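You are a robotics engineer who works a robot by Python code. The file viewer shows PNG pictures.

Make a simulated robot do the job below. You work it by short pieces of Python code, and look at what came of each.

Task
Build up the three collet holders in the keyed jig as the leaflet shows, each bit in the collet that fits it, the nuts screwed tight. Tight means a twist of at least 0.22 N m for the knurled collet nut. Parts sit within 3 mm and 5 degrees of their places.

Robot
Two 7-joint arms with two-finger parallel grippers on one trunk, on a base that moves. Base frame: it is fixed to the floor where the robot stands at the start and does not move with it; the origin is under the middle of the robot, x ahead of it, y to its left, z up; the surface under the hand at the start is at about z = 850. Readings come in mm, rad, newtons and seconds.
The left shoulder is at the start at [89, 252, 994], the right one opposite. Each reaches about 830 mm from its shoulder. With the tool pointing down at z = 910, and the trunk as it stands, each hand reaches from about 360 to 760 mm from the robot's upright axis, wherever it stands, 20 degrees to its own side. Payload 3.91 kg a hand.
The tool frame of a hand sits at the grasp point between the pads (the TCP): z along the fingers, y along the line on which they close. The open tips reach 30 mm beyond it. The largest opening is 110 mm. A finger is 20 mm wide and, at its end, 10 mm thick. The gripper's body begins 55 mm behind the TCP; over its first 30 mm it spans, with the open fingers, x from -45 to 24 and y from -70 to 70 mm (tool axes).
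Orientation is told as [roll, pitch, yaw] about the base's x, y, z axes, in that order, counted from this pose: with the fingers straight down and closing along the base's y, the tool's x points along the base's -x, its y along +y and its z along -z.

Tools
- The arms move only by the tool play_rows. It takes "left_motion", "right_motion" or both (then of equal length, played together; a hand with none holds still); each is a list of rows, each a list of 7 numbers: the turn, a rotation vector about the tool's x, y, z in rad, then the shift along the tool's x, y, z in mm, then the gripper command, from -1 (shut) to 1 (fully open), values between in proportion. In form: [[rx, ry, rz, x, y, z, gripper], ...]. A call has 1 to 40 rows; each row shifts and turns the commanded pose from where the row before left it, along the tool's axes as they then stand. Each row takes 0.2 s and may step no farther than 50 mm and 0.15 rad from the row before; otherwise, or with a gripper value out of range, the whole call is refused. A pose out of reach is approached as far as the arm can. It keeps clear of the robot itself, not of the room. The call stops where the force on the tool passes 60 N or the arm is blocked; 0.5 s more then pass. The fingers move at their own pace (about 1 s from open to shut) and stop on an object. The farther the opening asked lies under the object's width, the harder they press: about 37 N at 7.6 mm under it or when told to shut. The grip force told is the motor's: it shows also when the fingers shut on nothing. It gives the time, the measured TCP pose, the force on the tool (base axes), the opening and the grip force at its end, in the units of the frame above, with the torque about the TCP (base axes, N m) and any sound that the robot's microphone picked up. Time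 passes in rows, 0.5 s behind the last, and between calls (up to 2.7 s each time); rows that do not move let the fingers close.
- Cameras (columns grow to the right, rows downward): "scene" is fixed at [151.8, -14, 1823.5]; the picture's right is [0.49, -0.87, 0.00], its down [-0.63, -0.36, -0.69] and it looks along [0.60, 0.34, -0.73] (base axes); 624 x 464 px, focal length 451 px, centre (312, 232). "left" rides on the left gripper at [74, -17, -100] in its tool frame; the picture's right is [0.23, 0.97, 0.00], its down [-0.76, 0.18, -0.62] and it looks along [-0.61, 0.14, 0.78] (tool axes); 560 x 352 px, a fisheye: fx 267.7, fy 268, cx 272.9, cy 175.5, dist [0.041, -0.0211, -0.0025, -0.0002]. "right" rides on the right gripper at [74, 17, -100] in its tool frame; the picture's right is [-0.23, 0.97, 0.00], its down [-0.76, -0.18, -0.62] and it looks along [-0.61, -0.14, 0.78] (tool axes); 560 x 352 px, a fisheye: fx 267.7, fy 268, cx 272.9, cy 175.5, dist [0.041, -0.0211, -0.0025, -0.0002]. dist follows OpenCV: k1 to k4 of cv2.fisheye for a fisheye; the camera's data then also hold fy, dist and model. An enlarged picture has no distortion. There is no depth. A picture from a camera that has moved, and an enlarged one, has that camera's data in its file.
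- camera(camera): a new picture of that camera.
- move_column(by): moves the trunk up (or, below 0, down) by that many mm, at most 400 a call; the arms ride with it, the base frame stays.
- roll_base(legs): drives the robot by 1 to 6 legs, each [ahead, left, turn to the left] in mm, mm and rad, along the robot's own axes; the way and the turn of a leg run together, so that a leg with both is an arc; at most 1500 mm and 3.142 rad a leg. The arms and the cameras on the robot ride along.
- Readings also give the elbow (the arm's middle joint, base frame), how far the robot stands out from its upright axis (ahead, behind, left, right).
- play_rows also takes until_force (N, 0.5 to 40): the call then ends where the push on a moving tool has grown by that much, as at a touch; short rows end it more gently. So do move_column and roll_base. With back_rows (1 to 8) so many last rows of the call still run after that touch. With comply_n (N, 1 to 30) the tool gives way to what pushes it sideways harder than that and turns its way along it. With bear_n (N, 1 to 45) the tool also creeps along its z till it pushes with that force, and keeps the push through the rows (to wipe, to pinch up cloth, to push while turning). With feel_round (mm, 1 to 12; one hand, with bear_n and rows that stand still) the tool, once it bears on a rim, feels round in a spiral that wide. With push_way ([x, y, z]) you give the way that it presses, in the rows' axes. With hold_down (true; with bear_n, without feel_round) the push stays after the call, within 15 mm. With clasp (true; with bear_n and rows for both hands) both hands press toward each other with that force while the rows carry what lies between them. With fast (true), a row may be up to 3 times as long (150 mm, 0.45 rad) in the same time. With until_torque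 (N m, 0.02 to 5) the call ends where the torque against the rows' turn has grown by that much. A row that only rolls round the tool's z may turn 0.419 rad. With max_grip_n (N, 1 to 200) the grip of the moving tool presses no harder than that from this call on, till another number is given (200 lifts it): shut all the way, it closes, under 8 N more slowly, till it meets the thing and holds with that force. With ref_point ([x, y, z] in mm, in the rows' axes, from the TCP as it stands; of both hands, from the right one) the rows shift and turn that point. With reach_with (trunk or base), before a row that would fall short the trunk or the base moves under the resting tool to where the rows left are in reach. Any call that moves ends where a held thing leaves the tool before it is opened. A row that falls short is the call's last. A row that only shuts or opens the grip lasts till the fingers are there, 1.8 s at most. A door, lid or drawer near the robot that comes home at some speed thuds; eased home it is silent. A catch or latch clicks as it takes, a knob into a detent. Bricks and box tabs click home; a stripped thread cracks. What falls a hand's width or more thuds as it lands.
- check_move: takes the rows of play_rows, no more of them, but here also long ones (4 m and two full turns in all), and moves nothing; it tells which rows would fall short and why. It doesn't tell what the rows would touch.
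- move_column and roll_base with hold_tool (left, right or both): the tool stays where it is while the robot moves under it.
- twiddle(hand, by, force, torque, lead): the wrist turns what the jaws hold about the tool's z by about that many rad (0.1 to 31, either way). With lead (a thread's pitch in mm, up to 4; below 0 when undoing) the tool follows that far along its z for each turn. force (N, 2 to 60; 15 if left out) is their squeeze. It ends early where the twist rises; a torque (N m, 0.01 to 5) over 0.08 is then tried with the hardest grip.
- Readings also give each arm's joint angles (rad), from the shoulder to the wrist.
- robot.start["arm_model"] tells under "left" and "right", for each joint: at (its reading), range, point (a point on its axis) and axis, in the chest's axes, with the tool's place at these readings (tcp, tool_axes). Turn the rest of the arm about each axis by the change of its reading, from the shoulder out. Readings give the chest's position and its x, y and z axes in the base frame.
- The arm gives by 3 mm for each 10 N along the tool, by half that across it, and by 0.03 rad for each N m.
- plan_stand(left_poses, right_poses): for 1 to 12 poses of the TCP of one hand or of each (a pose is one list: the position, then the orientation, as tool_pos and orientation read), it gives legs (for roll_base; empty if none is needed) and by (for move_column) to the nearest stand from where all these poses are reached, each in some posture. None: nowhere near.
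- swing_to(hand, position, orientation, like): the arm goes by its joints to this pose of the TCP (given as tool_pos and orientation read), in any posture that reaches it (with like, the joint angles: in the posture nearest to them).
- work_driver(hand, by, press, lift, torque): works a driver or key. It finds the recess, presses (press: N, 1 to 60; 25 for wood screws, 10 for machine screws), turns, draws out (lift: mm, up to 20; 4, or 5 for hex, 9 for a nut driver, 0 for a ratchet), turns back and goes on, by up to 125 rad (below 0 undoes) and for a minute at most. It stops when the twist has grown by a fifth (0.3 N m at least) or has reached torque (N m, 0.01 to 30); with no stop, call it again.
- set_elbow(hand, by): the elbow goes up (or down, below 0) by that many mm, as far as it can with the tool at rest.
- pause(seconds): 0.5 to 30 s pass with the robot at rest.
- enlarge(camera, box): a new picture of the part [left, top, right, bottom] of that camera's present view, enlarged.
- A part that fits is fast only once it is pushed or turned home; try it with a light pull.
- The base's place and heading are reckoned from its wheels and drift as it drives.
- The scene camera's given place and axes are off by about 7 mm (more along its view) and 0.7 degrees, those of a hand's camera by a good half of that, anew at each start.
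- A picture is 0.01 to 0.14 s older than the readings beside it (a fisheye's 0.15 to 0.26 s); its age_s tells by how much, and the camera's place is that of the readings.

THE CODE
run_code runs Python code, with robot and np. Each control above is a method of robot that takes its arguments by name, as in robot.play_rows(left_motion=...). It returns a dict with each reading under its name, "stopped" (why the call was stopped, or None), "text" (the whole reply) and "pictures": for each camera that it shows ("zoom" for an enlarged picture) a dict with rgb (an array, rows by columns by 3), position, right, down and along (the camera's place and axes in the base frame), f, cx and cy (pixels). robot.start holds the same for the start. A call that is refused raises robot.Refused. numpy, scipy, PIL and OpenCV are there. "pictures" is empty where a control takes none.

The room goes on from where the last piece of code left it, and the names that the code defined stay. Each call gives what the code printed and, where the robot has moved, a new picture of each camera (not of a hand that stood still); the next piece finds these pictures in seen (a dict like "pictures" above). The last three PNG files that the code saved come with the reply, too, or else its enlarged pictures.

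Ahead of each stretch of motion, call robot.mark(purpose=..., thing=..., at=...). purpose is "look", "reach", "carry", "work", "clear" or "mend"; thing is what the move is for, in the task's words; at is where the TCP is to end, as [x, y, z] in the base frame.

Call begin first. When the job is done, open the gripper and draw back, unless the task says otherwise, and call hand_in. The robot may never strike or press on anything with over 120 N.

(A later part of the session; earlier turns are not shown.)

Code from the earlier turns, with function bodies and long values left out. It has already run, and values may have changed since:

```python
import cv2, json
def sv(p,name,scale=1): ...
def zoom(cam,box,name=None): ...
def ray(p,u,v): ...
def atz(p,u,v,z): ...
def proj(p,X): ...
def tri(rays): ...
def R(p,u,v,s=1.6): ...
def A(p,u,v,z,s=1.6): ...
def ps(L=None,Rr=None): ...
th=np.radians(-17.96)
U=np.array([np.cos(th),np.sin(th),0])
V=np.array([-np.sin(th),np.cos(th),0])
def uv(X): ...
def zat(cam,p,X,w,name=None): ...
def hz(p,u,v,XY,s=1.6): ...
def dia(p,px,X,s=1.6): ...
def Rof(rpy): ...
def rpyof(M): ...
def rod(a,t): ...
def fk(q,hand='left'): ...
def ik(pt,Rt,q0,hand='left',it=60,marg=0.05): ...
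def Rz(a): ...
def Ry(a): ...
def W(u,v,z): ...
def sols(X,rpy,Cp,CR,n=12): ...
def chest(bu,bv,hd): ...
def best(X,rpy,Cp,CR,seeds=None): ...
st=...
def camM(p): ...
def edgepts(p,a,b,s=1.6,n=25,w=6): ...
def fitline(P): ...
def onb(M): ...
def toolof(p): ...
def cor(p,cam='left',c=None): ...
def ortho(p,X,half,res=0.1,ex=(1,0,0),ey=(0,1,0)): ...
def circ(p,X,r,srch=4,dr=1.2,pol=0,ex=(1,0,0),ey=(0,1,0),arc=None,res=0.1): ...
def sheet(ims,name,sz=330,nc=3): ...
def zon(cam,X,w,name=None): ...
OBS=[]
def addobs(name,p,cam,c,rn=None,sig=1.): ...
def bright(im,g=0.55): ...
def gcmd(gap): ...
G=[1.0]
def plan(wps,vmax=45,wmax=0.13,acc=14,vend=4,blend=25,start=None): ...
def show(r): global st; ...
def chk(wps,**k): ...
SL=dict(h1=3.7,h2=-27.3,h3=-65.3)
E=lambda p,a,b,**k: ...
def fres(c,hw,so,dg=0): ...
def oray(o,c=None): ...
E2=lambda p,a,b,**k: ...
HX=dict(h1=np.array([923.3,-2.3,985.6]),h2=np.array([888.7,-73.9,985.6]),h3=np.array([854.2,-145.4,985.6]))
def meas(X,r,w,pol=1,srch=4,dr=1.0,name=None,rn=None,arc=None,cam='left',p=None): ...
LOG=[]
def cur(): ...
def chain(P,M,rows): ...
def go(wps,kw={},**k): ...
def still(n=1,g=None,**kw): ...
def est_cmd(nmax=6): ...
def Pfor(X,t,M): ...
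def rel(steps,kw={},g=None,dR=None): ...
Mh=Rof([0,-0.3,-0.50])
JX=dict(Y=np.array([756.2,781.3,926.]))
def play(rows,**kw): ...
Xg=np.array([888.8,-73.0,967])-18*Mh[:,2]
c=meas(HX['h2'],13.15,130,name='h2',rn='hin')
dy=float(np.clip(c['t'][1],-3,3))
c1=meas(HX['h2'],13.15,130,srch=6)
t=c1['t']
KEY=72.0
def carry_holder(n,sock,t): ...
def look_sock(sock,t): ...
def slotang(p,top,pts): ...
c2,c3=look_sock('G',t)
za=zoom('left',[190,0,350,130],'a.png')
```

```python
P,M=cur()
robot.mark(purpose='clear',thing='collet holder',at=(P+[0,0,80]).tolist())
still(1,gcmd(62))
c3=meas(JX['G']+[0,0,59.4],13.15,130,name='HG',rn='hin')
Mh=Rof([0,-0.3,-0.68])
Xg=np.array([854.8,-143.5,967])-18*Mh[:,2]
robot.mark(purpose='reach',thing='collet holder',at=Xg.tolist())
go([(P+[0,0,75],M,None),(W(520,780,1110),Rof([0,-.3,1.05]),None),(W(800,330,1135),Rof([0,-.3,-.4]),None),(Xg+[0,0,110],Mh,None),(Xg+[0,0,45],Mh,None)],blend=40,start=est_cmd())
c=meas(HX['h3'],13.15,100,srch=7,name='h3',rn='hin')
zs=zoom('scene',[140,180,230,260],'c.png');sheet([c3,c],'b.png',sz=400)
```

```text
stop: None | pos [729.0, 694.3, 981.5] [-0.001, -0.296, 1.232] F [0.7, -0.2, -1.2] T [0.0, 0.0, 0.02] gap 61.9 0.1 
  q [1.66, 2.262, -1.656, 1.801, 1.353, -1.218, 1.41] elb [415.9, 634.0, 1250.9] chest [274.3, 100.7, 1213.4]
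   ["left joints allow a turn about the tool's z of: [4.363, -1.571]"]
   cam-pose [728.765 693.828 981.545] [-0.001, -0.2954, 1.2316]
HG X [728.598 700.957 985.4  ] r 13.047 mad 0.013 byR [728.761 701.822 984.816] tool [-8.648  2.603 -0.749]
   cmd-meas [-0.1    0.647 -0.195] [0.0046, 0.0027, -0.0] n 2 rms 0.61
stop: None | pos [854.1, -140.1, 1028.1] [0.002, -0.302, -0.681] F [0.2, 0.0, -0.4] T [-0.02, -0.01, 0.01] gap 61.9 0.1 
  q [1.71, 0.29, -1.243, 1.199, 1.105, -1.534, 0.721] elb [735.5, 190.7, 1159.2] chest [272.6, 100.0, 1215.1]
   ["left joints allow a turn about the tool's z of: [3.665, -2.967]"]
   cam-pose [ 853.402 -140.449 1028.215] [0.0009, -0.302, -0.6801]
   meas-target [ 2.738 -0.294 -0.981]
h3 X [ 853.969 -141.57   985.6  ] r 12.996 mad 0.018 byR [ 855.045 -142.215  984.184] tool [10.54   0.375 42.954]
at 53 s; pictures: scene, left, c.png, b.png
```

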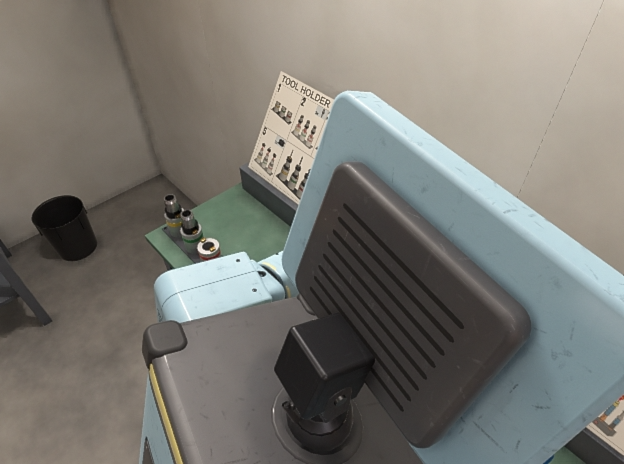

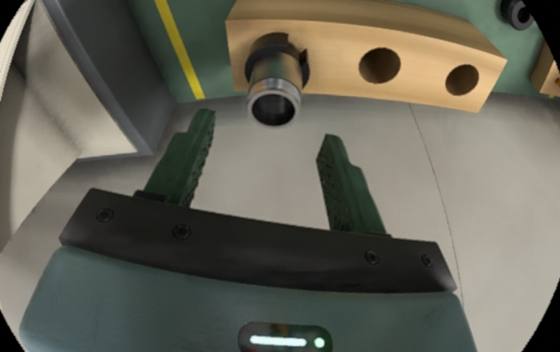

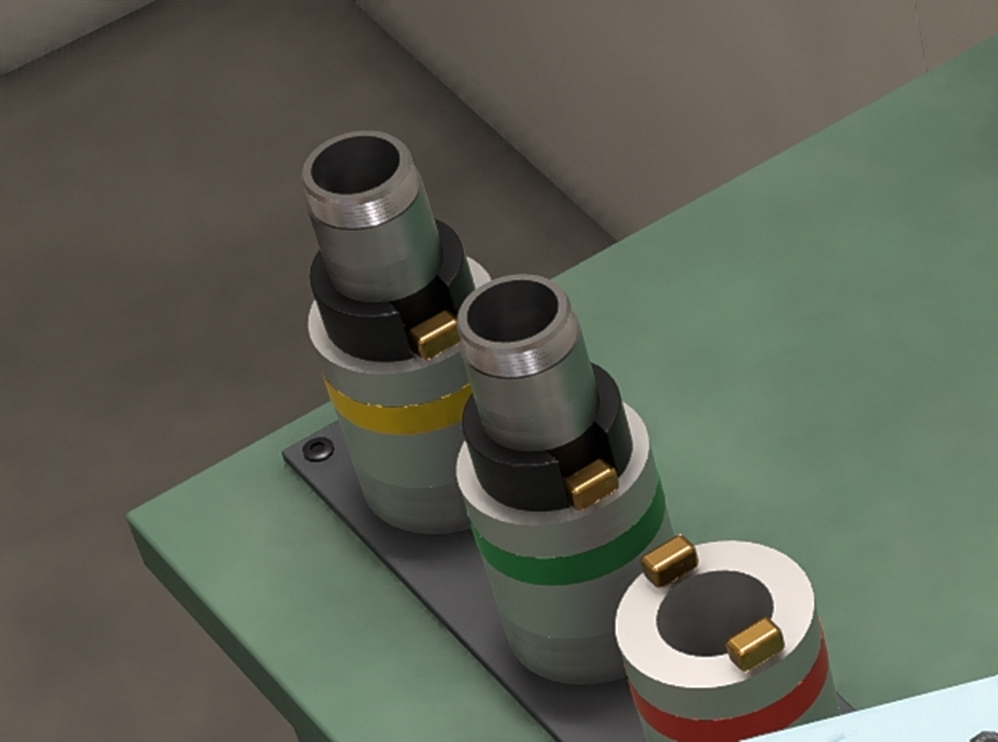

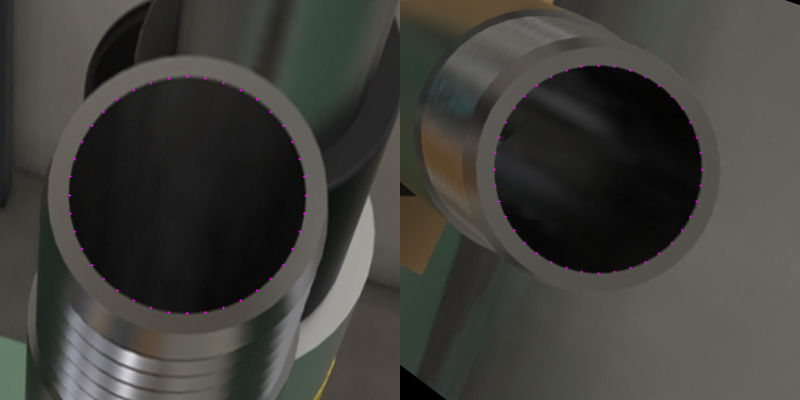

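```python
def campose():
    return toolof(robot.camera(camera='left')['pictures']['left'])
Xg=c['Xr']+[0,0,-19]-18*Mh[:,2]
go([(Xg,None,None)],start=campose())
c=meas(np.array([855,-142.2,985]),13.15,130,name='h3',rn='hin')
dy=float(np.clip(c['t'][1],-3,3))
play([[0,0,0,0,dy,0,gcmd(44)],[0,0,0,0,0,0,-1.]])
c1=meas(c['Xr'],13.15,130,srch=6);t=c1['t']
SL['h3']=-64.6
if 32.5<st['left_finger_gap']<35:
    Mj=carry_holder('h3','R',t)
    c2,c3=look_sock('R',t)
    za=zoom('left',[190,0,350,130],'a.png');sheet([c1,c2,c3],'b.png')
```

```text
stop: None | pos [852.0, -139.1, 982.7] [0.0, -0.302, -0.68] F [0.3, -0.1, 0.4] T [-0.02, 0.01, 0.0] gap 61.9 0.1 
  q [1.635, 0.297, -1.26, 1.204, 1.058, -1.47, 0.73] elb [732.8, 194.6, 1137.4] chest [272.5, 99.8, 1215.1]
   ["left joints allow a turn about the tool's z of: [3.84, -2.967]"]
   cam-pose [ 851.393 -139.088  983.046] [0.0001, -0.3018, -0.6798]
   meas-target [ 0.484 -0.218  0.666]
h3 X [ 855.966 -142.837  985.   ] r 13.289 mad 0.019 byR [ 854.972 -142.235  985.791] tool [-5.717  0.174 -0.734]
stop: None | pos [852.1, -138.9, 981.8] [0.002, -0.301, -0.681] F [0.3, 0.4, -0.1] T [0.02, -0.01, 0.01] gap 33.6 37.5 
  q [1.634, 0.297, -1.262, 1.204, 1.054, -1.47, 0.73] elb [732.8, 194.6, 1137.4] chest [272.5, 99.8, 1215.1]
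   ["left joints allow a turn about the tool's z of: [3.84, -2.967]"]
   cam-pose [ 851.895 -139.258  981.792] [0.0024, -0.302, -0.6796]
None X [ 857.309 -143.577  985.791] r 13.362 mad 0.026 byR [ 855.786 -142.664  986.951] tool [-6.413  0.206 -3.409]
1.7045458238436197
   cmd-meas [-0.52   0.861  0.71 ] [0.0003, 0.0019, 0.0013] n 5 rms 0.59
33 left hand would fall short: row 20, 21, 22, 23, 24, 25, 26 (row 20: joint 1, 6 at its end (1 is at the shoulder); short by 27.0 mm and 0.122 rad; another posture of the arm reaches the last pose; with reach_with the robot looks for a place from which the rows are in reach)
jR X [697.78  613.584 926.   ] r 27.050 mad 0.000 byR [695.424 639.451 921.092] tool [ 600.736  508.989 -122.852]
None X [ 855.742 -142.657  986.954] r 13.137 mad 0.020 byR [ 855.836 -142.714  986.882] tool [-6.459  0.198 -3.322]
offset [-160.413  782.165  -65.791]
at 55 s; pictures: scene, left, a.png, b.png
```

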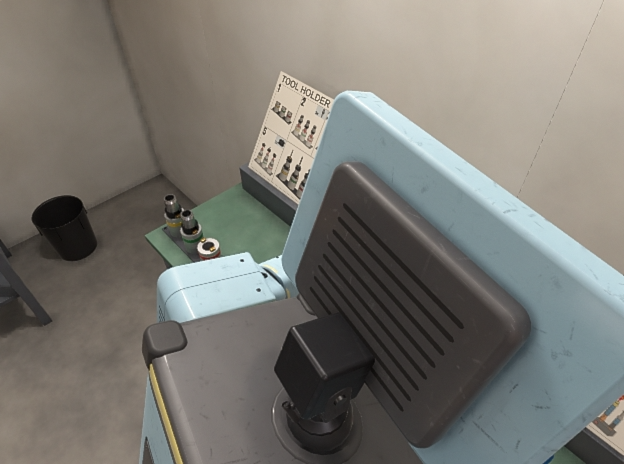

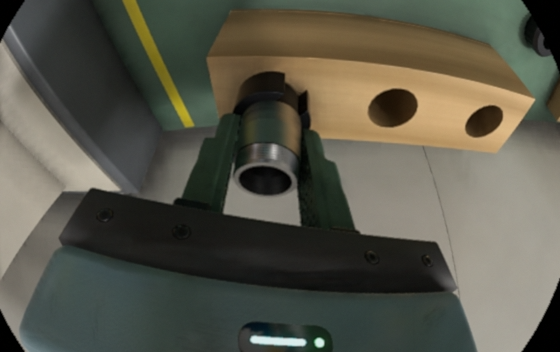

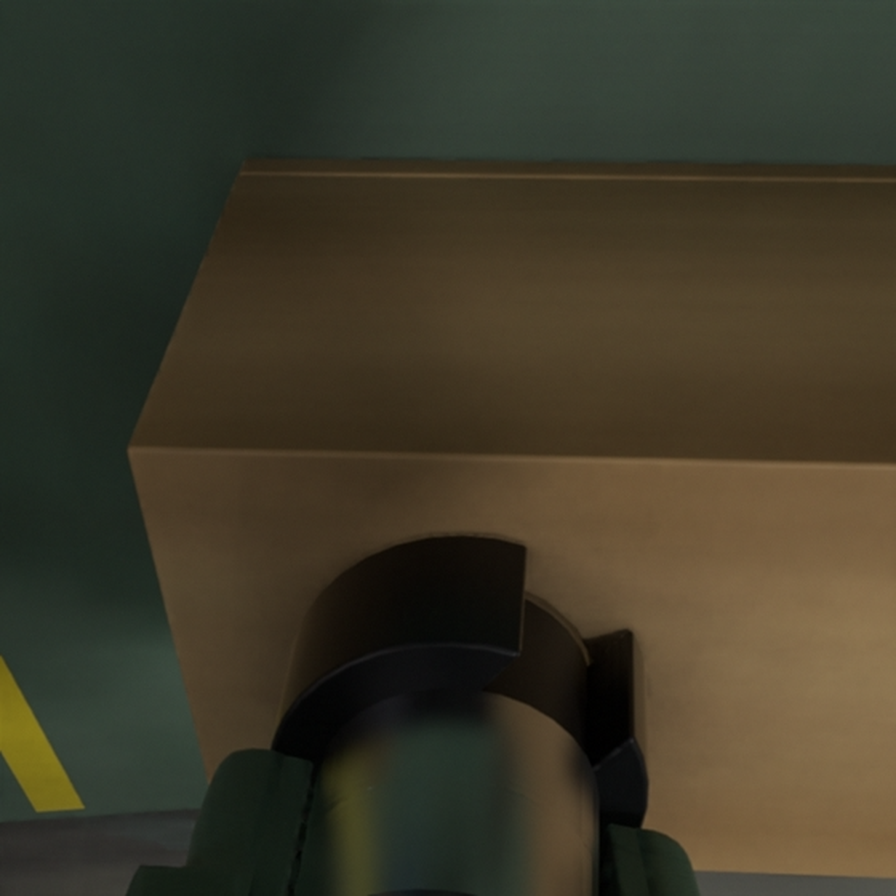

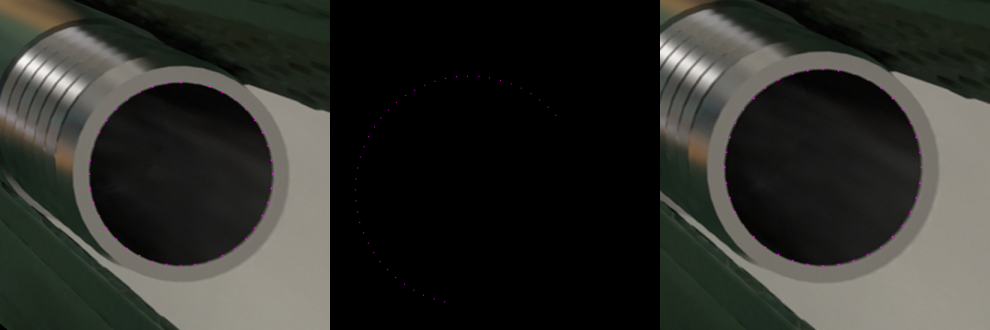

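```python
OBS[:]=[o for o in OBS if o['name']!='jR']
slotang(za,c3['Xr'],[(58,[(526,546),(633,630)])])
P,M=cur();rp=rpyof(M);yj=rp[2]+np.radians(KEY-SL['h3']);Mj=Rof([0,rp[1],yj]);E=Pfor(JX['R']+[0,0,59.5+42],t,Mj);s=est_cmd()
Y=lambda y: Rof([0,rp[1],y])
opts={}
for z in (1140,1115):
  for (u1,v1,y1) in ((690,600,.6),(640,680,.9)):
    wps=[(P+[0,0,112],M,None),(W(800,370,z),Y(-.3),None),(W(u1,v1,z),Y(y1),None),(E+[0,0,72],Mj,None),(E,Mj,None)]
    opts[z,u1]=wps;print(z,u1,end=' ');chk(wps,blend=30,start=s)
```

```text
58 17.220816562521676 114.72470059110051 116.99748660589863
   cmd-meas [-0.52   0.861  0.71 ] [0.0003, 0.0019, 0.0013] n 5 rms 0.59
1140 690 29 every row is in reach
1140 640 29 every row is in reach
1115 690 29 every row is in reach
1115 640 29 every row is in reach
at 55 s; pictures: scene
```

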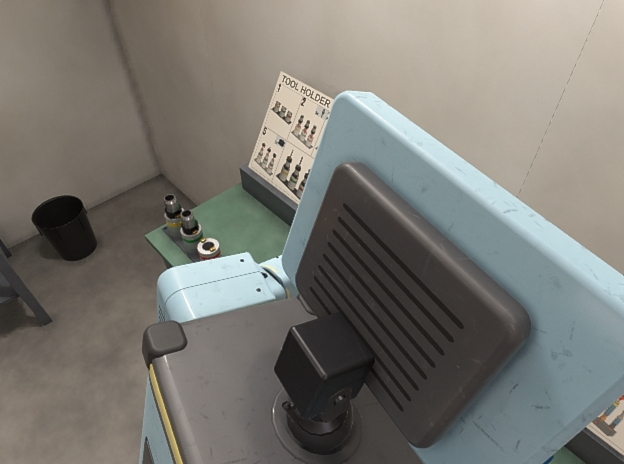

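```python
go(opts[1140,690],blend=30,start=s)
c2,c3=look_sock('R',t)
za=zoom('left',[190,0,350,130],'a.png');sheet([c2,c3],'b.png')
```

```text
stop: None | pos [705.5, 615.0, 1021.9] [-0.002, -0.3, 1.704] F [0.2, 0.8, -5.9] T [-0.05, 0.03, -0.02] gap 33.6 37.0 
  q [1.593, 2.258, -1.484, 2.049, 1.405, -1.501, 2.091] elb [419.0, 633.0, 1266.5] chest [273.9, 102.3, 1214.6]
   ["left joints allow a turn about the tool's z of: [5.061, -0.873]"]
   cam-pose [ 704.943  615.258 1021.964] [-0.0025, -0.3002, 1.7048]
   meas-target [ 0.278  0.71  -0.374]
jR X [702.755 620.011 926.   ] r 28.197 mad 0.019 byR [702.911 619.462 926.905] tool [24.226  1.217 92.075]
None X [ 703.504  620.629 1027.116] r 13.128 mad 0.033 byR [ 703.454  620.809 1026.993] tool [-6.599  0.203 -3.154]
offset [  -0.544   -1.347 -100.088]
at 62 s; pictures: scene, left, a.png, b.png
```

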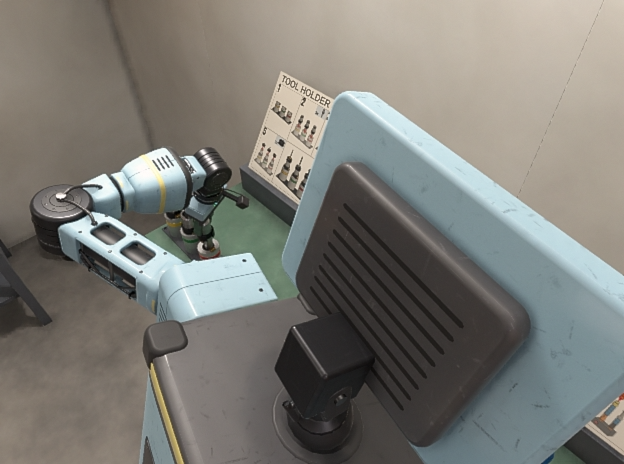

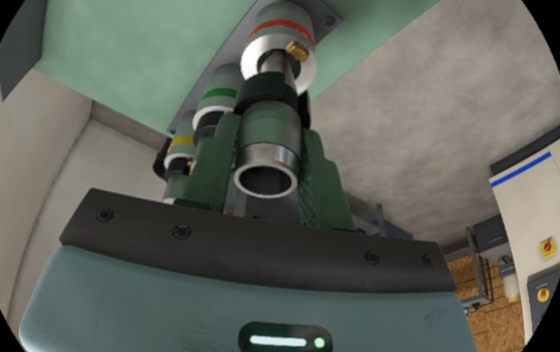

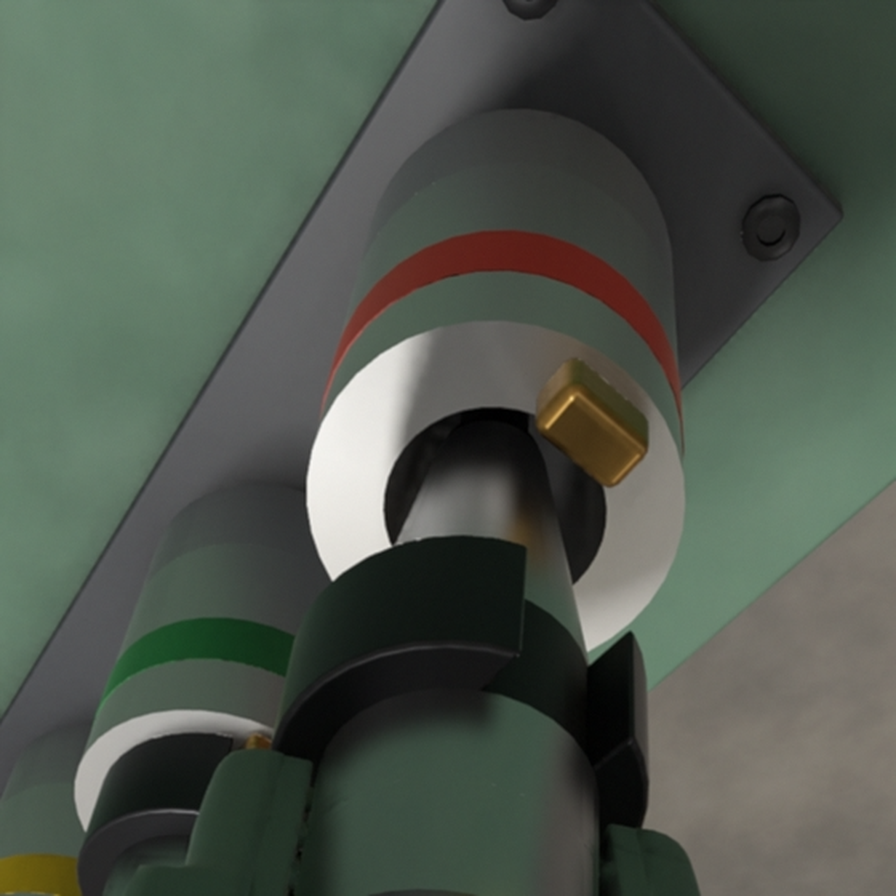

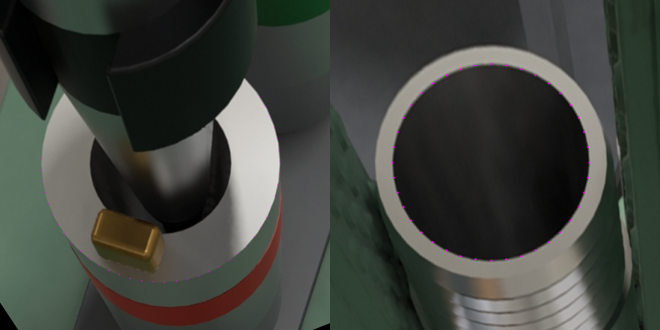

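```python
rel([(-.5,-.4,-4),(-.4,-.4,-4.5)]+[(0,0,-5)]*5+[(0,0,-3)]*2+[(0,0,-2)]*5,kw=dict(until_force=10))
c2,c3=look_sock('R',t)
za=zoom('left',[190,0,350,130],'a.png')
```

```text
stop: stopped in row 10 (left hand): the force on the tool changed by as much as was asked; the commanded pose now lies on the row's line, as far along as the tool got | pos [705.3, 613.4, 988.3] [-0.005, -0.302, 1.709] F [0.7, 0.9, -5.5] T [0.06, -0.05, 0.01] gap 33.6 36.9 
  q [1.606, 2.236, -1.587, 2.046, 1.349, -1.424, 2.128] elb [424.7, 631.7, 1257.3] chest [274.0, 102.0, 1214.1]
   ["left joints allow a turn about the tool's z of: [5.061, -0.873]", "stopped in row 10 (left hand): the force on the tool changed by as much as was asked; the commanded pose now lies on the row's line, as far along as the tool got"]
   cam-pose [704.757 614.229 988.852] [-0.0047, -0.3022, 1.7077]
jR X [703.343 620.67  926.   ] r 28.161 mad 0.028 byR [703.457 620.25  926.555] tool [13.709  0.322 61.559]
None X [703.105 620.96  994.014] r 13.238 mad 0.027 byR [703.299 620.247 994.498] tool [-6.544  0.19  -3.296]
offset [  0.158   0.003 -67.944]
at 65 s; pictures: scene, left, a.png
```

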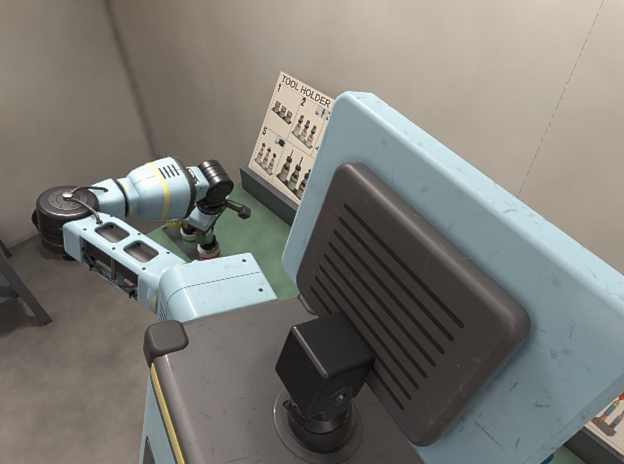

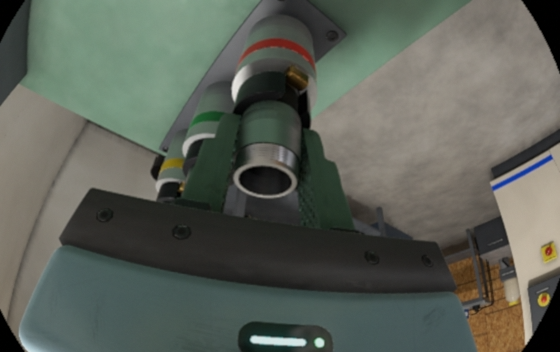

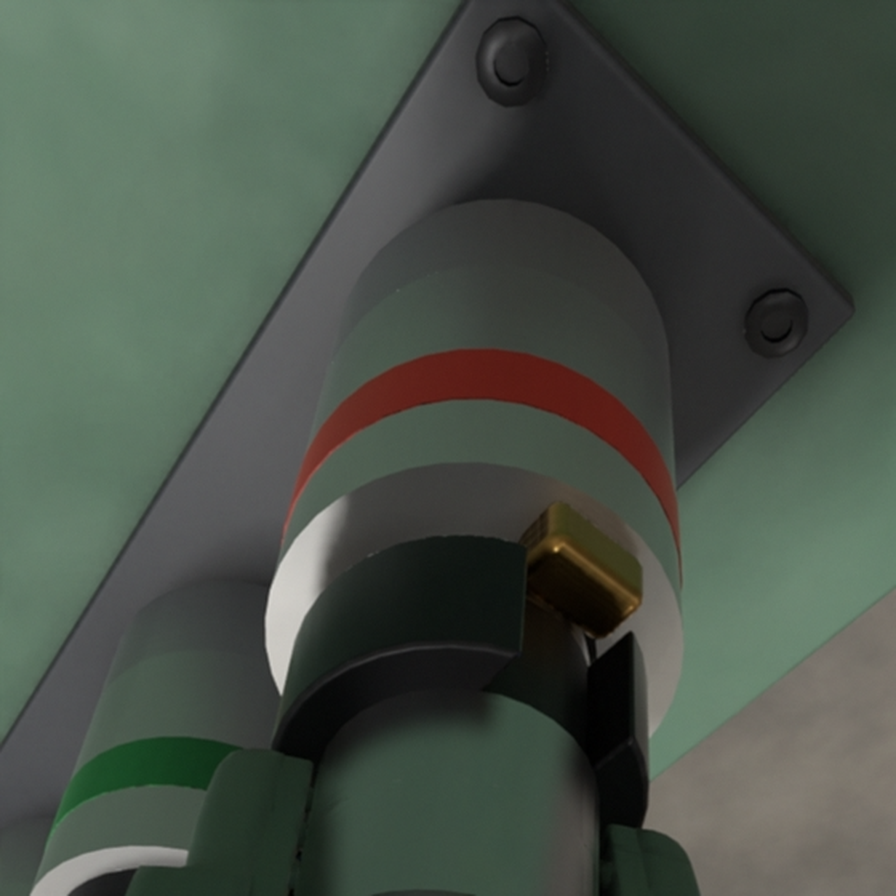

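```python
zk=zoom('left',[255,45,335,125])
ims=[]
for z in (936.5,933):
    im=bright(ortho(cor(zk),[703.4,620.3,z],30,0.1,U,V)).copy()
    for x in (-8.5,0,8.5): cv2.line(im,(int(300+x*10),380),(int(300+x*10),600),(255,0,255),1)
    ims.append(im)
sheet(ims,'a.png',sz=601)
slotang(za,c3['Xr'],[(58,[(526,546),(633,630)])])
```

```text
58 17.162830311864514 71.42339568720567 74.58392904688662
at 65 s; pictures: a.png
```

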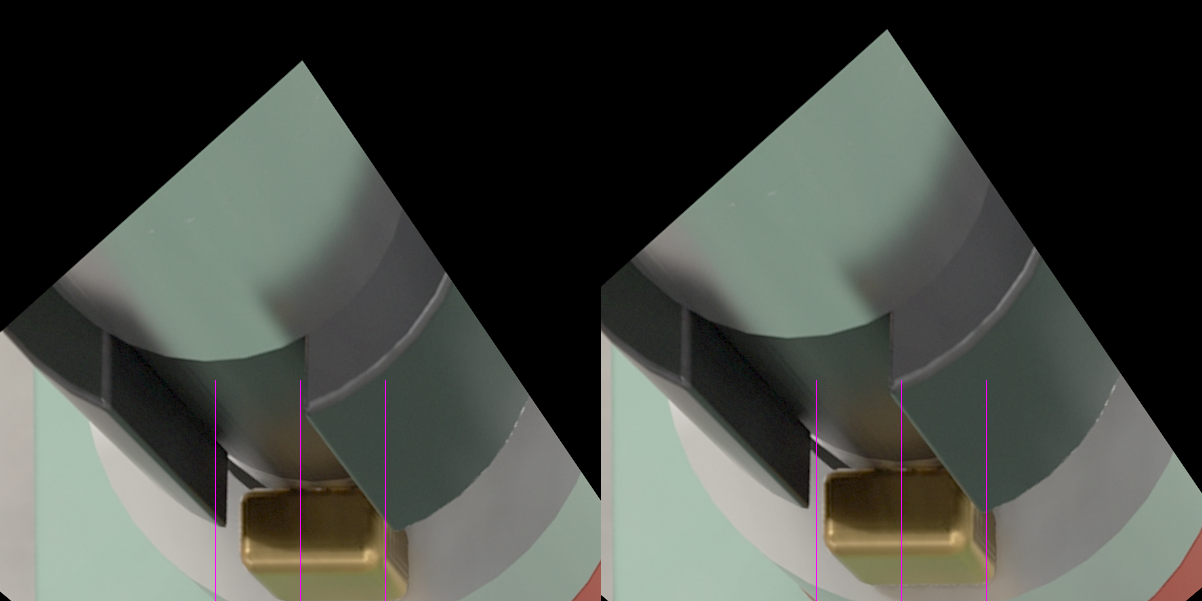

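```python
P,M=cur()
robot.mark(purpose='work',thing='collet holder',at=(P+[0,0,-8.5]).tolist())
def down_way():
    return [float(x) for x in cur()[1].T@np.array([0,0,-1.])]
rel([-0.6*V+[0,0,-0.5]]+[(0,0,-2)]*6,kw=dict(until_force=10))
c2,c3=look_sock('R',t)
if c3['Xr'][2]-c2['Xr'][2]>63:
    still(5,bear_n=10,feel_round=2,push_way=down_way())
    c2,c3=look_sock('R',t)
za=zoom('left',[190,0,350,130],'a.png')
```

```text
stop: stopped in row 4 (left hand): the force on the tool changed by as much as was asked; the commanded pose now lies on the row's line, as far along as the tool got | pos [705.3, 613.3, 988.3] [-0.005, -0.305, 1.707] F [1.0, 3.0, -6.1] T [0.12, -0.06, 0.03] gap 33.6 36.3 
  q [1.6, 2.238, -1.585, 2.049, 1.347, -1.422, 2.133] elb [428.6, 636.9, 1258.4] chest [274.1, 102.3, 1214.1]
   ["left joints allow a turn about the tool's z of: [5.061, -0.873]", "stopped in row 4 (left hand): the force on the tool changed by as much as was asked; the commanded pose now lies on the row's line, as far along as the tool got"]
   cam-pose [705.107 614.002 988.924] [-0.0053, -0.3045, 1.7082]
jR X [703.963 620.534 926.   ] r 28.215 mad 0.021 byR [704.134 619.91  926.821] tool [13.754  0.392 61.425]
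None X [703.757 620.697 994.098] r 13.264 mad 0.042 byR [704.009 619.781 994.719] tool [-6.465  0.177 -3.392]
offset [  0.125   0.129 -67.897]
stop: stopped in row 5 (left hand): it sank and bears again, or is held from two sides; the commanded pose is now the measured one | pos [705.0, 617.2, 979.9] [0.007, -0.293, 1.71] F [0.6, 0.2, -6.4] T [-0.05, 0.0, 0.0] gap 33.6 37.1 
  q [1.587, 2.225, -1.604, 2.025, 1.361, -1.393, 2.126] elb [432.8, 633.1, 1261.2] chest [274.1, 102.0, 1214.1]
   ["left joints allow a turn about the tool's z of: [5.061, -0.873]", 'the left tool went since the first touch: [0.5, 3.1, -8.9]', 'stopped in row 5 (left hand): it sank and bears again, or is held from two sides; the commanded pose is now the measured one']
   cam-pose [705.355 617.517 979.876] [0.007, -0.293, 1.7102]
jR X [704.75  620.238 926.   ] r 28.006 mad 0.020 byR [704.702 620.4   925.792] tool [13.047  0.276 52.533]
None X [704.871 622.797 984.993] r 13.108 mad 0.040 byR [704.773 623.135 984.758] tool [-6.567  0.212 -3.143]
offset [ -0.071  -2.735 -58.966]
at 72 s; pictures: scene, left, a.png
```

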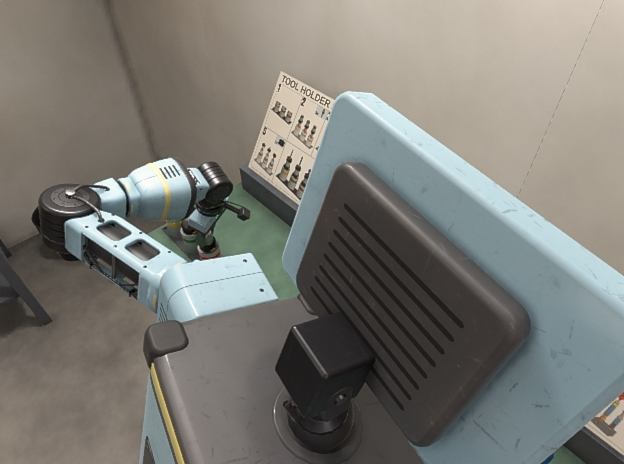

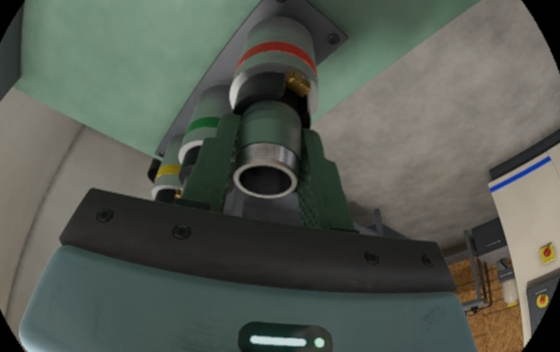

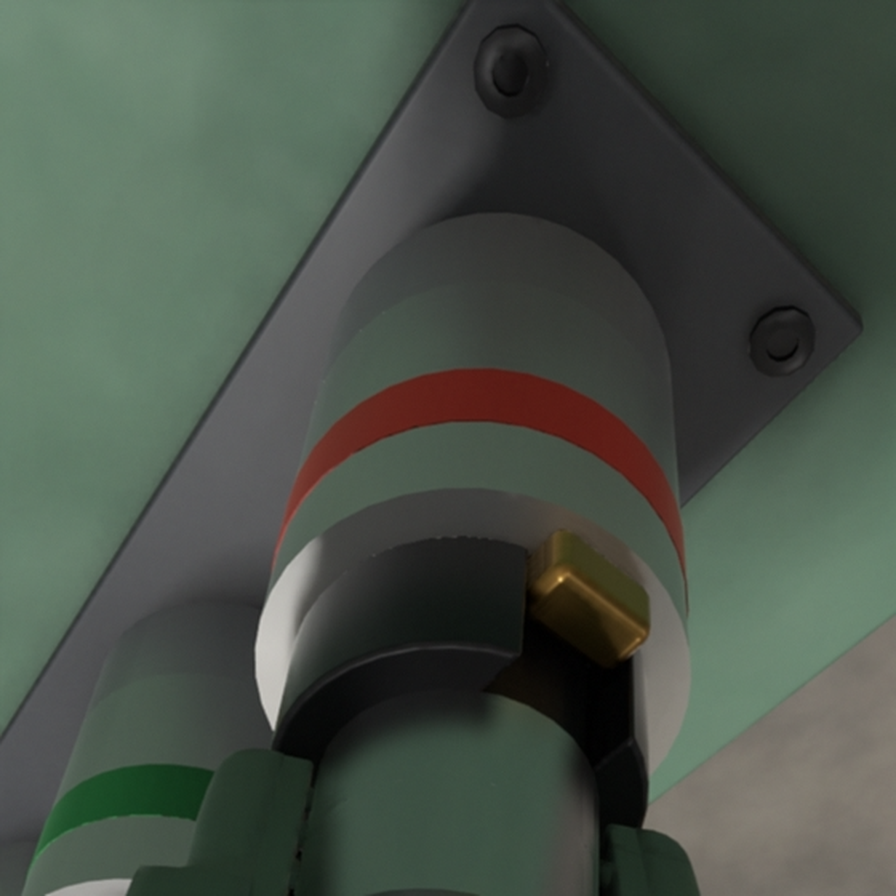

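```python
P,M=cur()
robot.mark(purpose='clear',thing='collet holder',at=(P+[0,0,80]).tolist())
still(1,gcmd(56))
c3=meas(JX['R']+[0,0,59.4],13.15,130,name='HR',rn='hin')
def cylp(u,v,r,z0,z1):
    return np.array([W(u+rr*np.cos(a),v+rr*np.sin(a),z) for z in np.linspace(z0,z1,max(2,int((z1-z0)/8)+1)) for a in np.linspace(0,6.28,14,endpoint=False) for rr in (r,)])
def boxp(u0,u1,v0,v1,z):
    return np.array([W(u,v,z) for u in np.linspace(u0,u1,int((u1-u0)/10)+2) for v in np.linspace(v0,v1,int((v1-v0)/10)+2)])
OB=dict(rod=np.vstack([cylp(636,513,7,864,996),cylp(636,513,25,850,866)]),cyl=np.vstack([cylp(647,219,50,850,1005),cylp(645,219,18,1005,1068)]),
 tie=np.vstack([cylp(u,v,3,885,1011) for u in (475,529) for v in (238,292)]+[boxp(460,545,200,330,885)]),blue=cylp(675,95,30,850,942),
 plinth=boxp(734,945,562,1020,928),leaf=np.array([W(760+f*150,v,925+f*280) for f in np.linspace(0,1,25) for v in np.linspace(572,1005,30)]),
 wall=np.array([W(944,v,z) for v in np.arange(0,600,12) for z in np.arange(850,1300,12)]),rack=np.vstack([boxp(818+k*1.35,883+k*1.35,90+k*10,90+k*10+1,928) for k in range(24)]),
 cap=boxp(470,560,405,495,880),bitblk=boxp(738,922,452,506,880),plinth2=boxp(734,945,-450,-28,928),bluebit=cylp(630,-65,14,860,975),eye=cylp(590,95,17,850,905))
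PT=dict(cY=cylp(693.5,436,13,850,884),cG=cylp(595,351,13,850,884),nA=cylp(621,430,23,850,872),nB=cylp(823,383,23,850,872),nC=cylp(762,208,23,850,872),cs=cylp(769,480,9,880,930),rm=cylp(830,479,5,880,953),dr=cylp(890,479,4,880,947))
def hand_d(pts,P,M,gap):
    T_=(pts-P)@M;out={}
    def bx(l,h): d=np.maximum(np.array(l)-T_,T_-np.array(h));return (np.linalg.norm(np.maximum(d,0),axis=1)+np.minimum(d.max(1),0)).min()
    g=gap/2
    return min(bx((-10,g,-55),(10,g+16,30)),bx((-10,-g-16,-55),(10,-g,30)),bx((-45,-70,-115),(26,70,-55)),bx((-52,-52,-245),(52,52,-115)),np.linalg.norm(T_-[80,-17,-110],axis=1).min()-28,bx((20,-25,-135),(80,10,-95)))
def clear(P,M,gap,skip=()):
    d={k:hand_d(v,P,M,gap) for k,v in {**OB,**PT}.items() if k not in skip};return [(k,round(float(d[k]))) for k in sorted(d,key=d.get)[:2]]
for n,X,gap,sk in (('cY',W(693.5,436,902),50,['cY']),('cG',W(595,351,902),50,['cY','cG']),('cR',W(686,16,902),50,[]),('nA',W(621,430,886),66,['cY','cG','nA']),('nB',W(823,383,886),66,['nB','cs','rm','dr']),('nC',W(762,208,886),66,['nC'])):
    print(n)
    for y in range(-120,121,20): print('   ',y,clear(X,Rof([0,0,th+np.radians(y)]),gap,sk),end='')
    print()
sheet([c3,c3['p']],'a.png')
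```

```text
stop: None | pos [704.5, 617.2, 978.7] [0.007, -0.293, 1.71] F [-1.3, 0.1, -0.5] T [-0.03, 0.01, -0.01] gap 55.5 0.0 
  q [1.585, 2.224, -1.607, 2.023, 1.36, -1.389, 2.126] elb [432.8, 633.1, 1261.2] chest [273.7, 101.8, 1214.1]
   ["left joints allow a turn about the tool's z of: [5.061, -0.873]"]
   cam-pose [704.38  617.228 979.528] [0.0075, -0.2929, 1.711]
HR X [703.094 621.776 985.4  ] r 13.120 mad 0.018 byR [703.022 622.016 985.232] tool [-6.087  0.582 -3.253]
cY
    -120 [('nA', 14), ('rod', 15)]    -100 [('nA', 8), ('bitblk', 13)]    -80 [('rod', -2), ('bitblk', 6)]    -60 [('rod', -9), ('bitblk', 6)]    -40 [('rod', 10), ('bitblk', 10)]    -20 [('bitblk', 21), ('cs', 27)]    0 [('rod', 25), ('bitblk', 34)]    20 [('rod', 15), ('nA', 37)]    40 [('rod', 19), ('nA', 27)]    60 [('rod', 11), ('nA', 14)]    80 [('nA', 8), ('bitblk', 13)]    100 [('bitblk', 6), ('nA', 9)]    120 [('bitblk', 6), ('nA', 11)]
cG
    -120 [('cyl', 10), ('cap', 25)]    -100 [('tie', 16), ('cyl', 26)]    -80 [('tie', 2), ('cyl', 39)]    -60 [('tie', 13), ('nA', 27)]    -40 [('tie', 15), ('nA', 19)]    -20 [('cyl', 12), ('tie', 15)]    0 [('cyl', 13), ('tie', 13)]    20 [('tie', -15), ('cap', 22)]    40 [('tie', -14), ('cyl', 20)]    60 [('tie', 14), ('cyl', 18)]    80 [('cyl', -6), ('tie', 16)]    100 [('cyl', -14), ('tie', 12)]    120 [('cyl', -3), ('tie', 13)]
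cR
    -120 [('blue', 17), ('plinth2', 23)]    -100 [('blue', 25), ('plinth2', 29)]    -80 [('bluebit', 11), ('blue', 28)]    -60 [('bluebit', 5), ('blue', 24)]    -40 [('bluebit', 14), ('blue', 15)]    -20 [('bluebit', 11), ('blue', 12)]    0 [('blue', 9), ('bluebit', 18)]    20 [('blue', 8), ('bluebit', 17)]    40 [('bluebit', 9), ('blue', 12)]    60 [('bluebit', 13), ('blue', 15)]    80 [('blue', 15), ('plinth2', 29)]    100 [('blue', 16), ('bluebit', 30)]    120 [('bluebit', 11), ('blue', 15)]
nA
    -120 [('rod', -23), ('cap', 14)]    -100 [('rod', -17), ('cap', 11)]    -80 [('cap', 11), ('rod', 11)]    -60 [('rod', 8), ('cap', 14)]    -40 [('rod', 9), ('cap', 23)]    -20 [('rod', 6), ('cap', 39)]    0 [('rod', 6), ('cap', 51)]    20 [('rod', -3), ('cap', 35)]    40 [('rod', 8), ('cap', 22)]    60 [('cap', 14), ('rod', 21)]    80 [('cap', 11), ('rod', 26)]    100 [('cap', 11), ('rod', 21)]    120 [('rod', 8), ('cap', 14)]
nB
    -120 [('rack', 13), ('bitblk', 36)]    -100 [('rack', 14), ('wall', 48)]    -80 [('rack', 24), ('wall', 44)]    -60 [('rack', 25), ('bitblk', 36)]    -40 [('rack', 20), ('bitblk', 25)]    -20 [('rack', 13), ('bitblk', 20)]    0 [('rack', 13), ('bitblk', 20)]    20 [('rack', 13), ('bitblk', 20)]    40 [('rack', 13), ('bitblk', 25)]    60 [('rack', 14), ('bitblk', 36)]    80 [('rack', 28), ('wall', 45)]    100 [('rack', 40), ('wall', 48)]    120 [('bitblk', 36), ('wall', 38)]
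nC
    -120 [('cyl', -8), ('rack', 13)]    -100 [('cyl', -4), ('rack', 13)]    -80 [('cyl', -4), ('rack', 13)]    -60 [('cyl', -1), ('rack', 13)]    -40 [('cyl', -22), ('rack', 13)]    -20 [('cyl', -13), ('rack', 18)]    0 [('cyl', -16), ('rack', 22)]    20 [('cyl', -7), ('rack', 13)]    40 [('cyl', -2), ('rack', 13)]    60 [('cyl', -3), ('rack', 13)]    80 [('cyl', -4), ('rack', 13)]    100 [('cyl', -8), ('rack', 13)]    120 [('cyl', -4), ('rack', 13)]
at 73 s; pictures: scene, left, a.png
```

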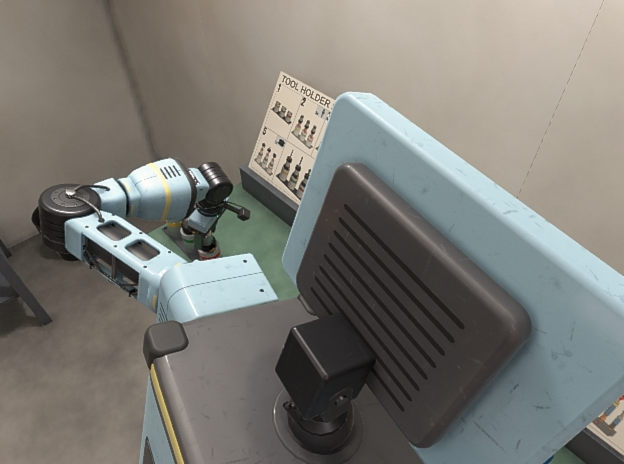

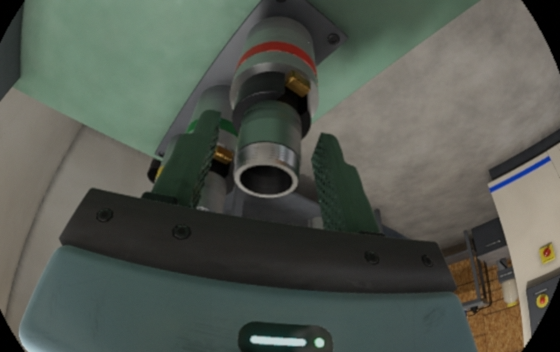

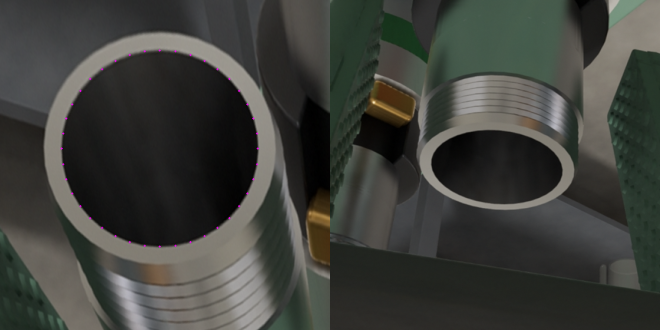

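```python
P,M=cur();Mc=Rof([0,0,th+np.radians(-8)]);XY=W(693.5,436,883)
robot.mark(purpose='reach',thing='yellow collet',at=(XY+[0,0,20]).tolist())
wps=[(P+[0,0,70],M,None),(W(620,650,1085),Rof([0,-.12,.6]),None),(XY+[0,0,190],Mc,gcmd(48)),(XY+[0,0,95],Mc,None)]
def sgo(wps,skip=(),**k):
    k.setdefault('start',est_cmd());rows,T_=plan(wps,**k);r=robot.check_move(left_motion=rows)['text']
    cl=min([clear(x[:3],Rof(x[3:6]),(x[6]+1)*55,skip)[0] for x in T_],key=lambda a:a[1]);print(len(rows),r,cl)
    if 'every row' in r: return go(wps,**k)
    raise Exception('not moved')
sgo(wps,blend=35)
za=zoom('left',[150,0,400,130],'a.png');zs=zoom('scene',[140,180,230,260],'c.png');zb3=zon('left',XY,50,'b.png')
```

```text
cmd-meas [0.487 0.145 0.174] [0.0001, -0.0002, -0.0005] n 2 rms 0.23
25 every row is in reach ('rod', 51)
stop: None | pos [796.9, 201.6, 978.0] [-0.001, 0.002, -0.454] F [0.0, -0.2, 0.0] T [-0.03, -0.01, 0.01] gap 49.4 0.1 
  q [1.497, 1.237, -1.218, 2.039, 1.447, -1.602, 0.887] elb [694.8, 490.9, 1161.6] chest [275.1, 101.0, 1212.2]
   ["left joints allow a turn about the tool's z of: [3.84, -2.094]"]
   cam-pose [796.476 201.43  978.198] [-0.0012, 0.0022, -0.4514]
   meas-target [2.327 0.518 0.198]
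at 78 s; pictures: scene, left, a.png, c.png, b.png
```

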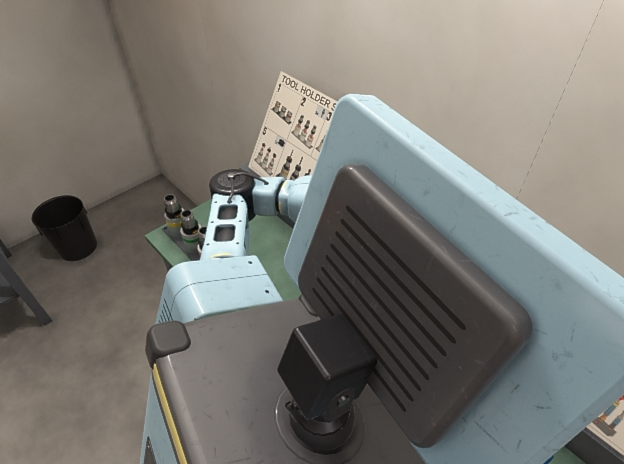

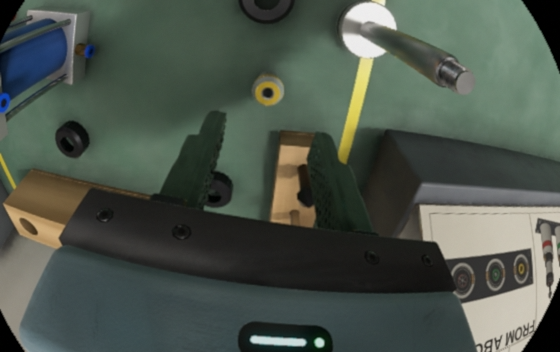

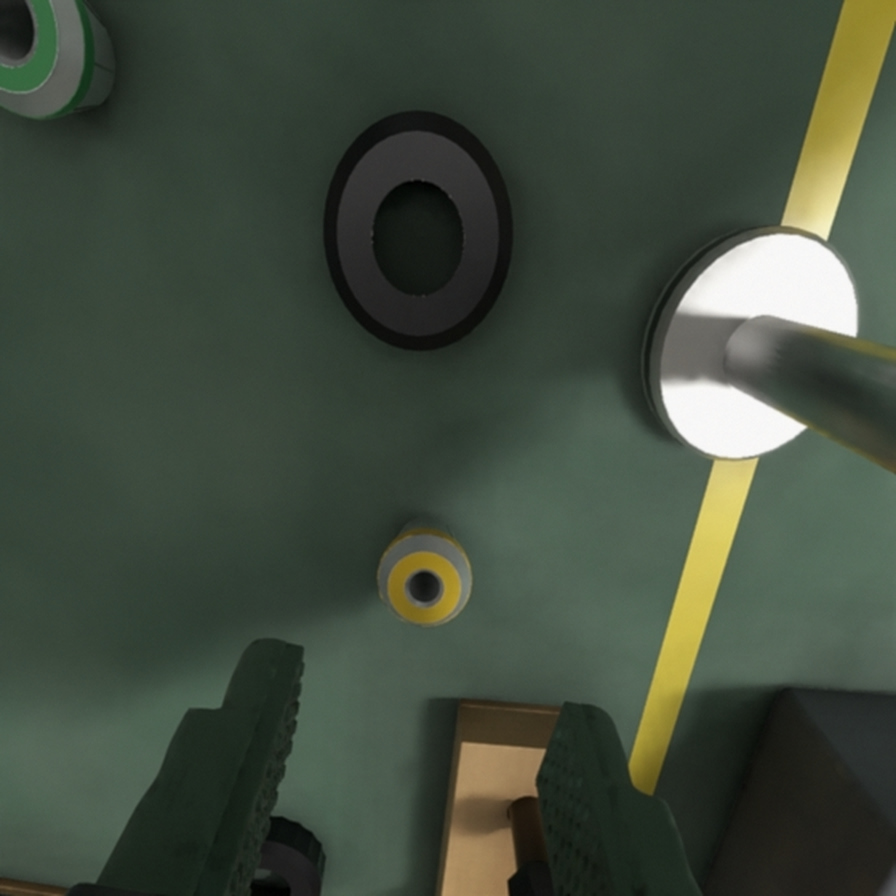

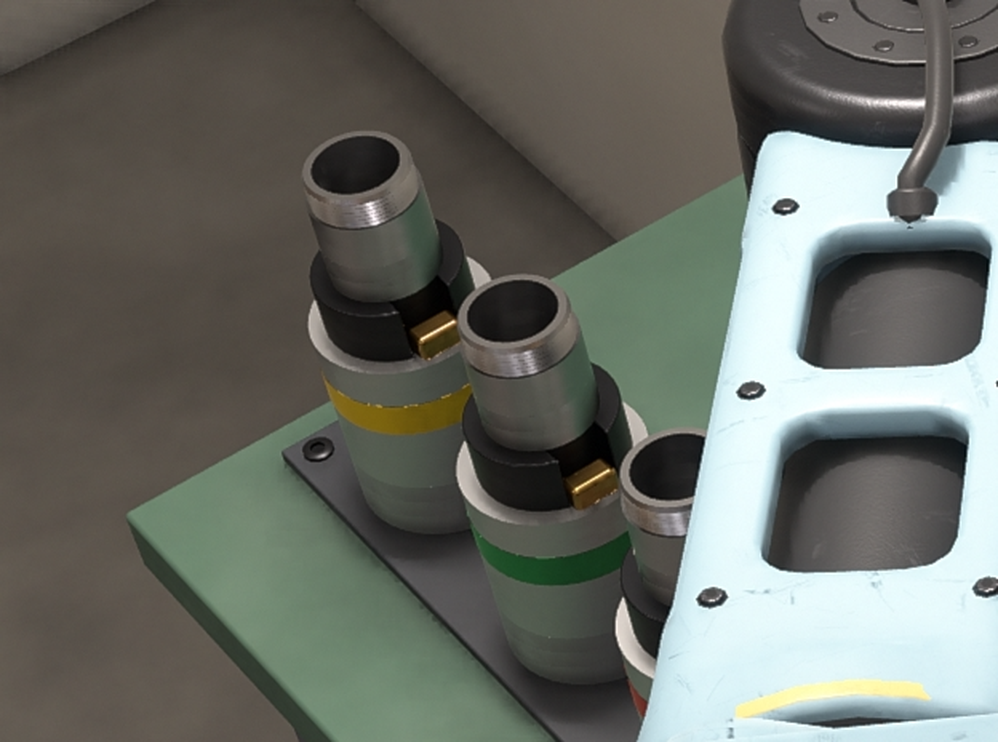

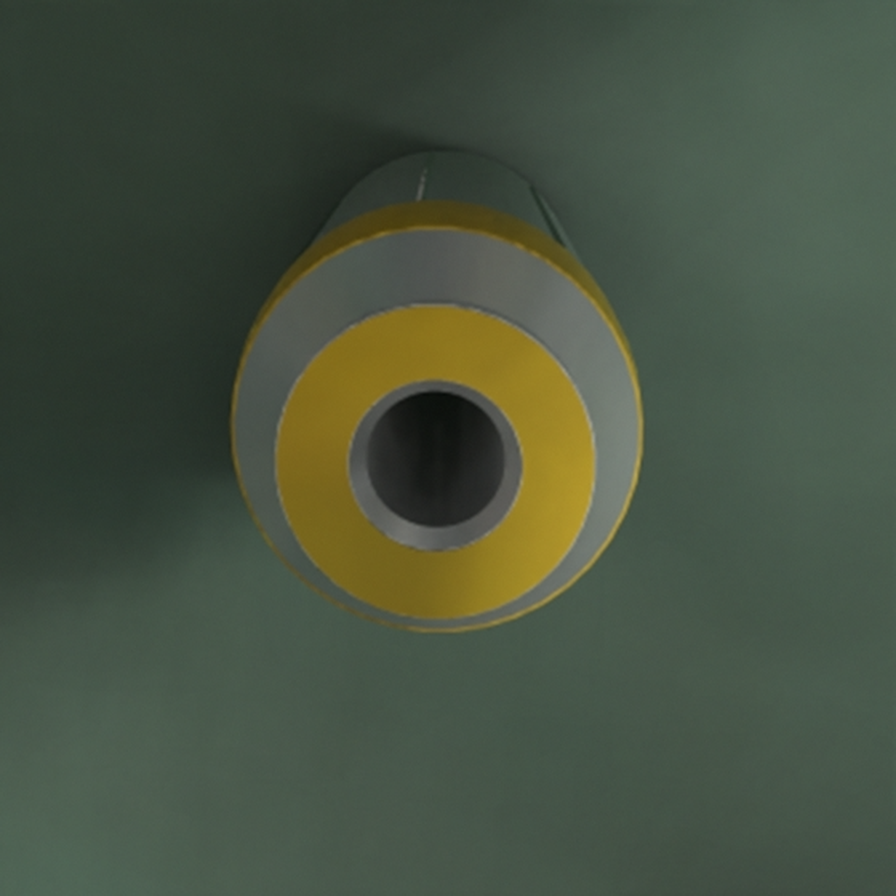

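```python
L3=seen['left']
c=meas(A(cor(zb3),436,462,883),9.9,0,pol=0,srch=2,dr=.6,p=zb3,name='cY',rn='ctop');print(uv(c['X']))
nA=meas(A(cor(za),418,238,870),10.2,0,p=za,name='nA',rn='nin');print(uv(nA['X']))
nC=meas(W(762,208,870),10.2,50,srch=7,name='nC',rn='nin');print(uv(nC['X']))
print('rod',uv(A(cor(za),757,348,864)),'green',uv(A(cor(za),0,28,883)))
zcy=zoom('left',[0,0,120,160],'b.png');zrod=zoom('left',[330,0,490,110],'c.png')
Xt=c['X']
go([(Xt+[0,0,36],None,None)],start=campose())
c=meas(Xt,9.9,70,pol=0,srch=4,dr=.6,name='cY',rn='ctop');sheet([c,c['p'],nA,nC],'a.png',nc=2,sz=400)
```

```text
cY X [794.016 199.964 883.   ] r 9.716 mad 0.028 byR [795.388 199.565 879.218] tool [-0.378 -1.668 99.18 ]
[693.666 435.058 883.   ]
nA X [721.909 215.537 870.   ] r 10.108 mad 0.023 byR [721.913 215.487 868.067] tool [ 72.702 -19.188 110.533]
[620.27  427.637 870.   ]
nC X [790.277 -33.648 870.   ] r 10.246 mad 0.020 byR [789.969 -32.507 870.954] tool [ -96.212 -213.095  107.525]
[762.144 211.676 870.   ]
rod [633.773 511.532 864.   ] green [596.379 349.651 883.   ]
stop: None | pos [793.2, 199.9, 917.0] [-0.001, 0.002, -0.454] F [-0.3, 0.4, -0.6] T [0.01, -0.03, 0.01] gap 49.4 0.1 
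  q [1.384, 1.213, -1.267, 2.005, 1.339, -1.48, 0.888] elb [692.3, 490.7, 1139.4] chest [275.0, 100.9, 1212.2]
   ["left joints allow a turn about the tool's z of: [3.84, -2.094]"]
   cam-pose [793.766 199.774 917.142] [-0.0009, 0.0024, -0.452]
   meas-target [-0.251 -0.196 -1.858]
cY X [790.002 204.11  883.   ] r 9.405 mad 0.241 byR [793.699 203.299 875.684] tool [ 2.049  3.062 41.604]
at 80 s; pictures: scene, left, b.png, c.png, a.png
```

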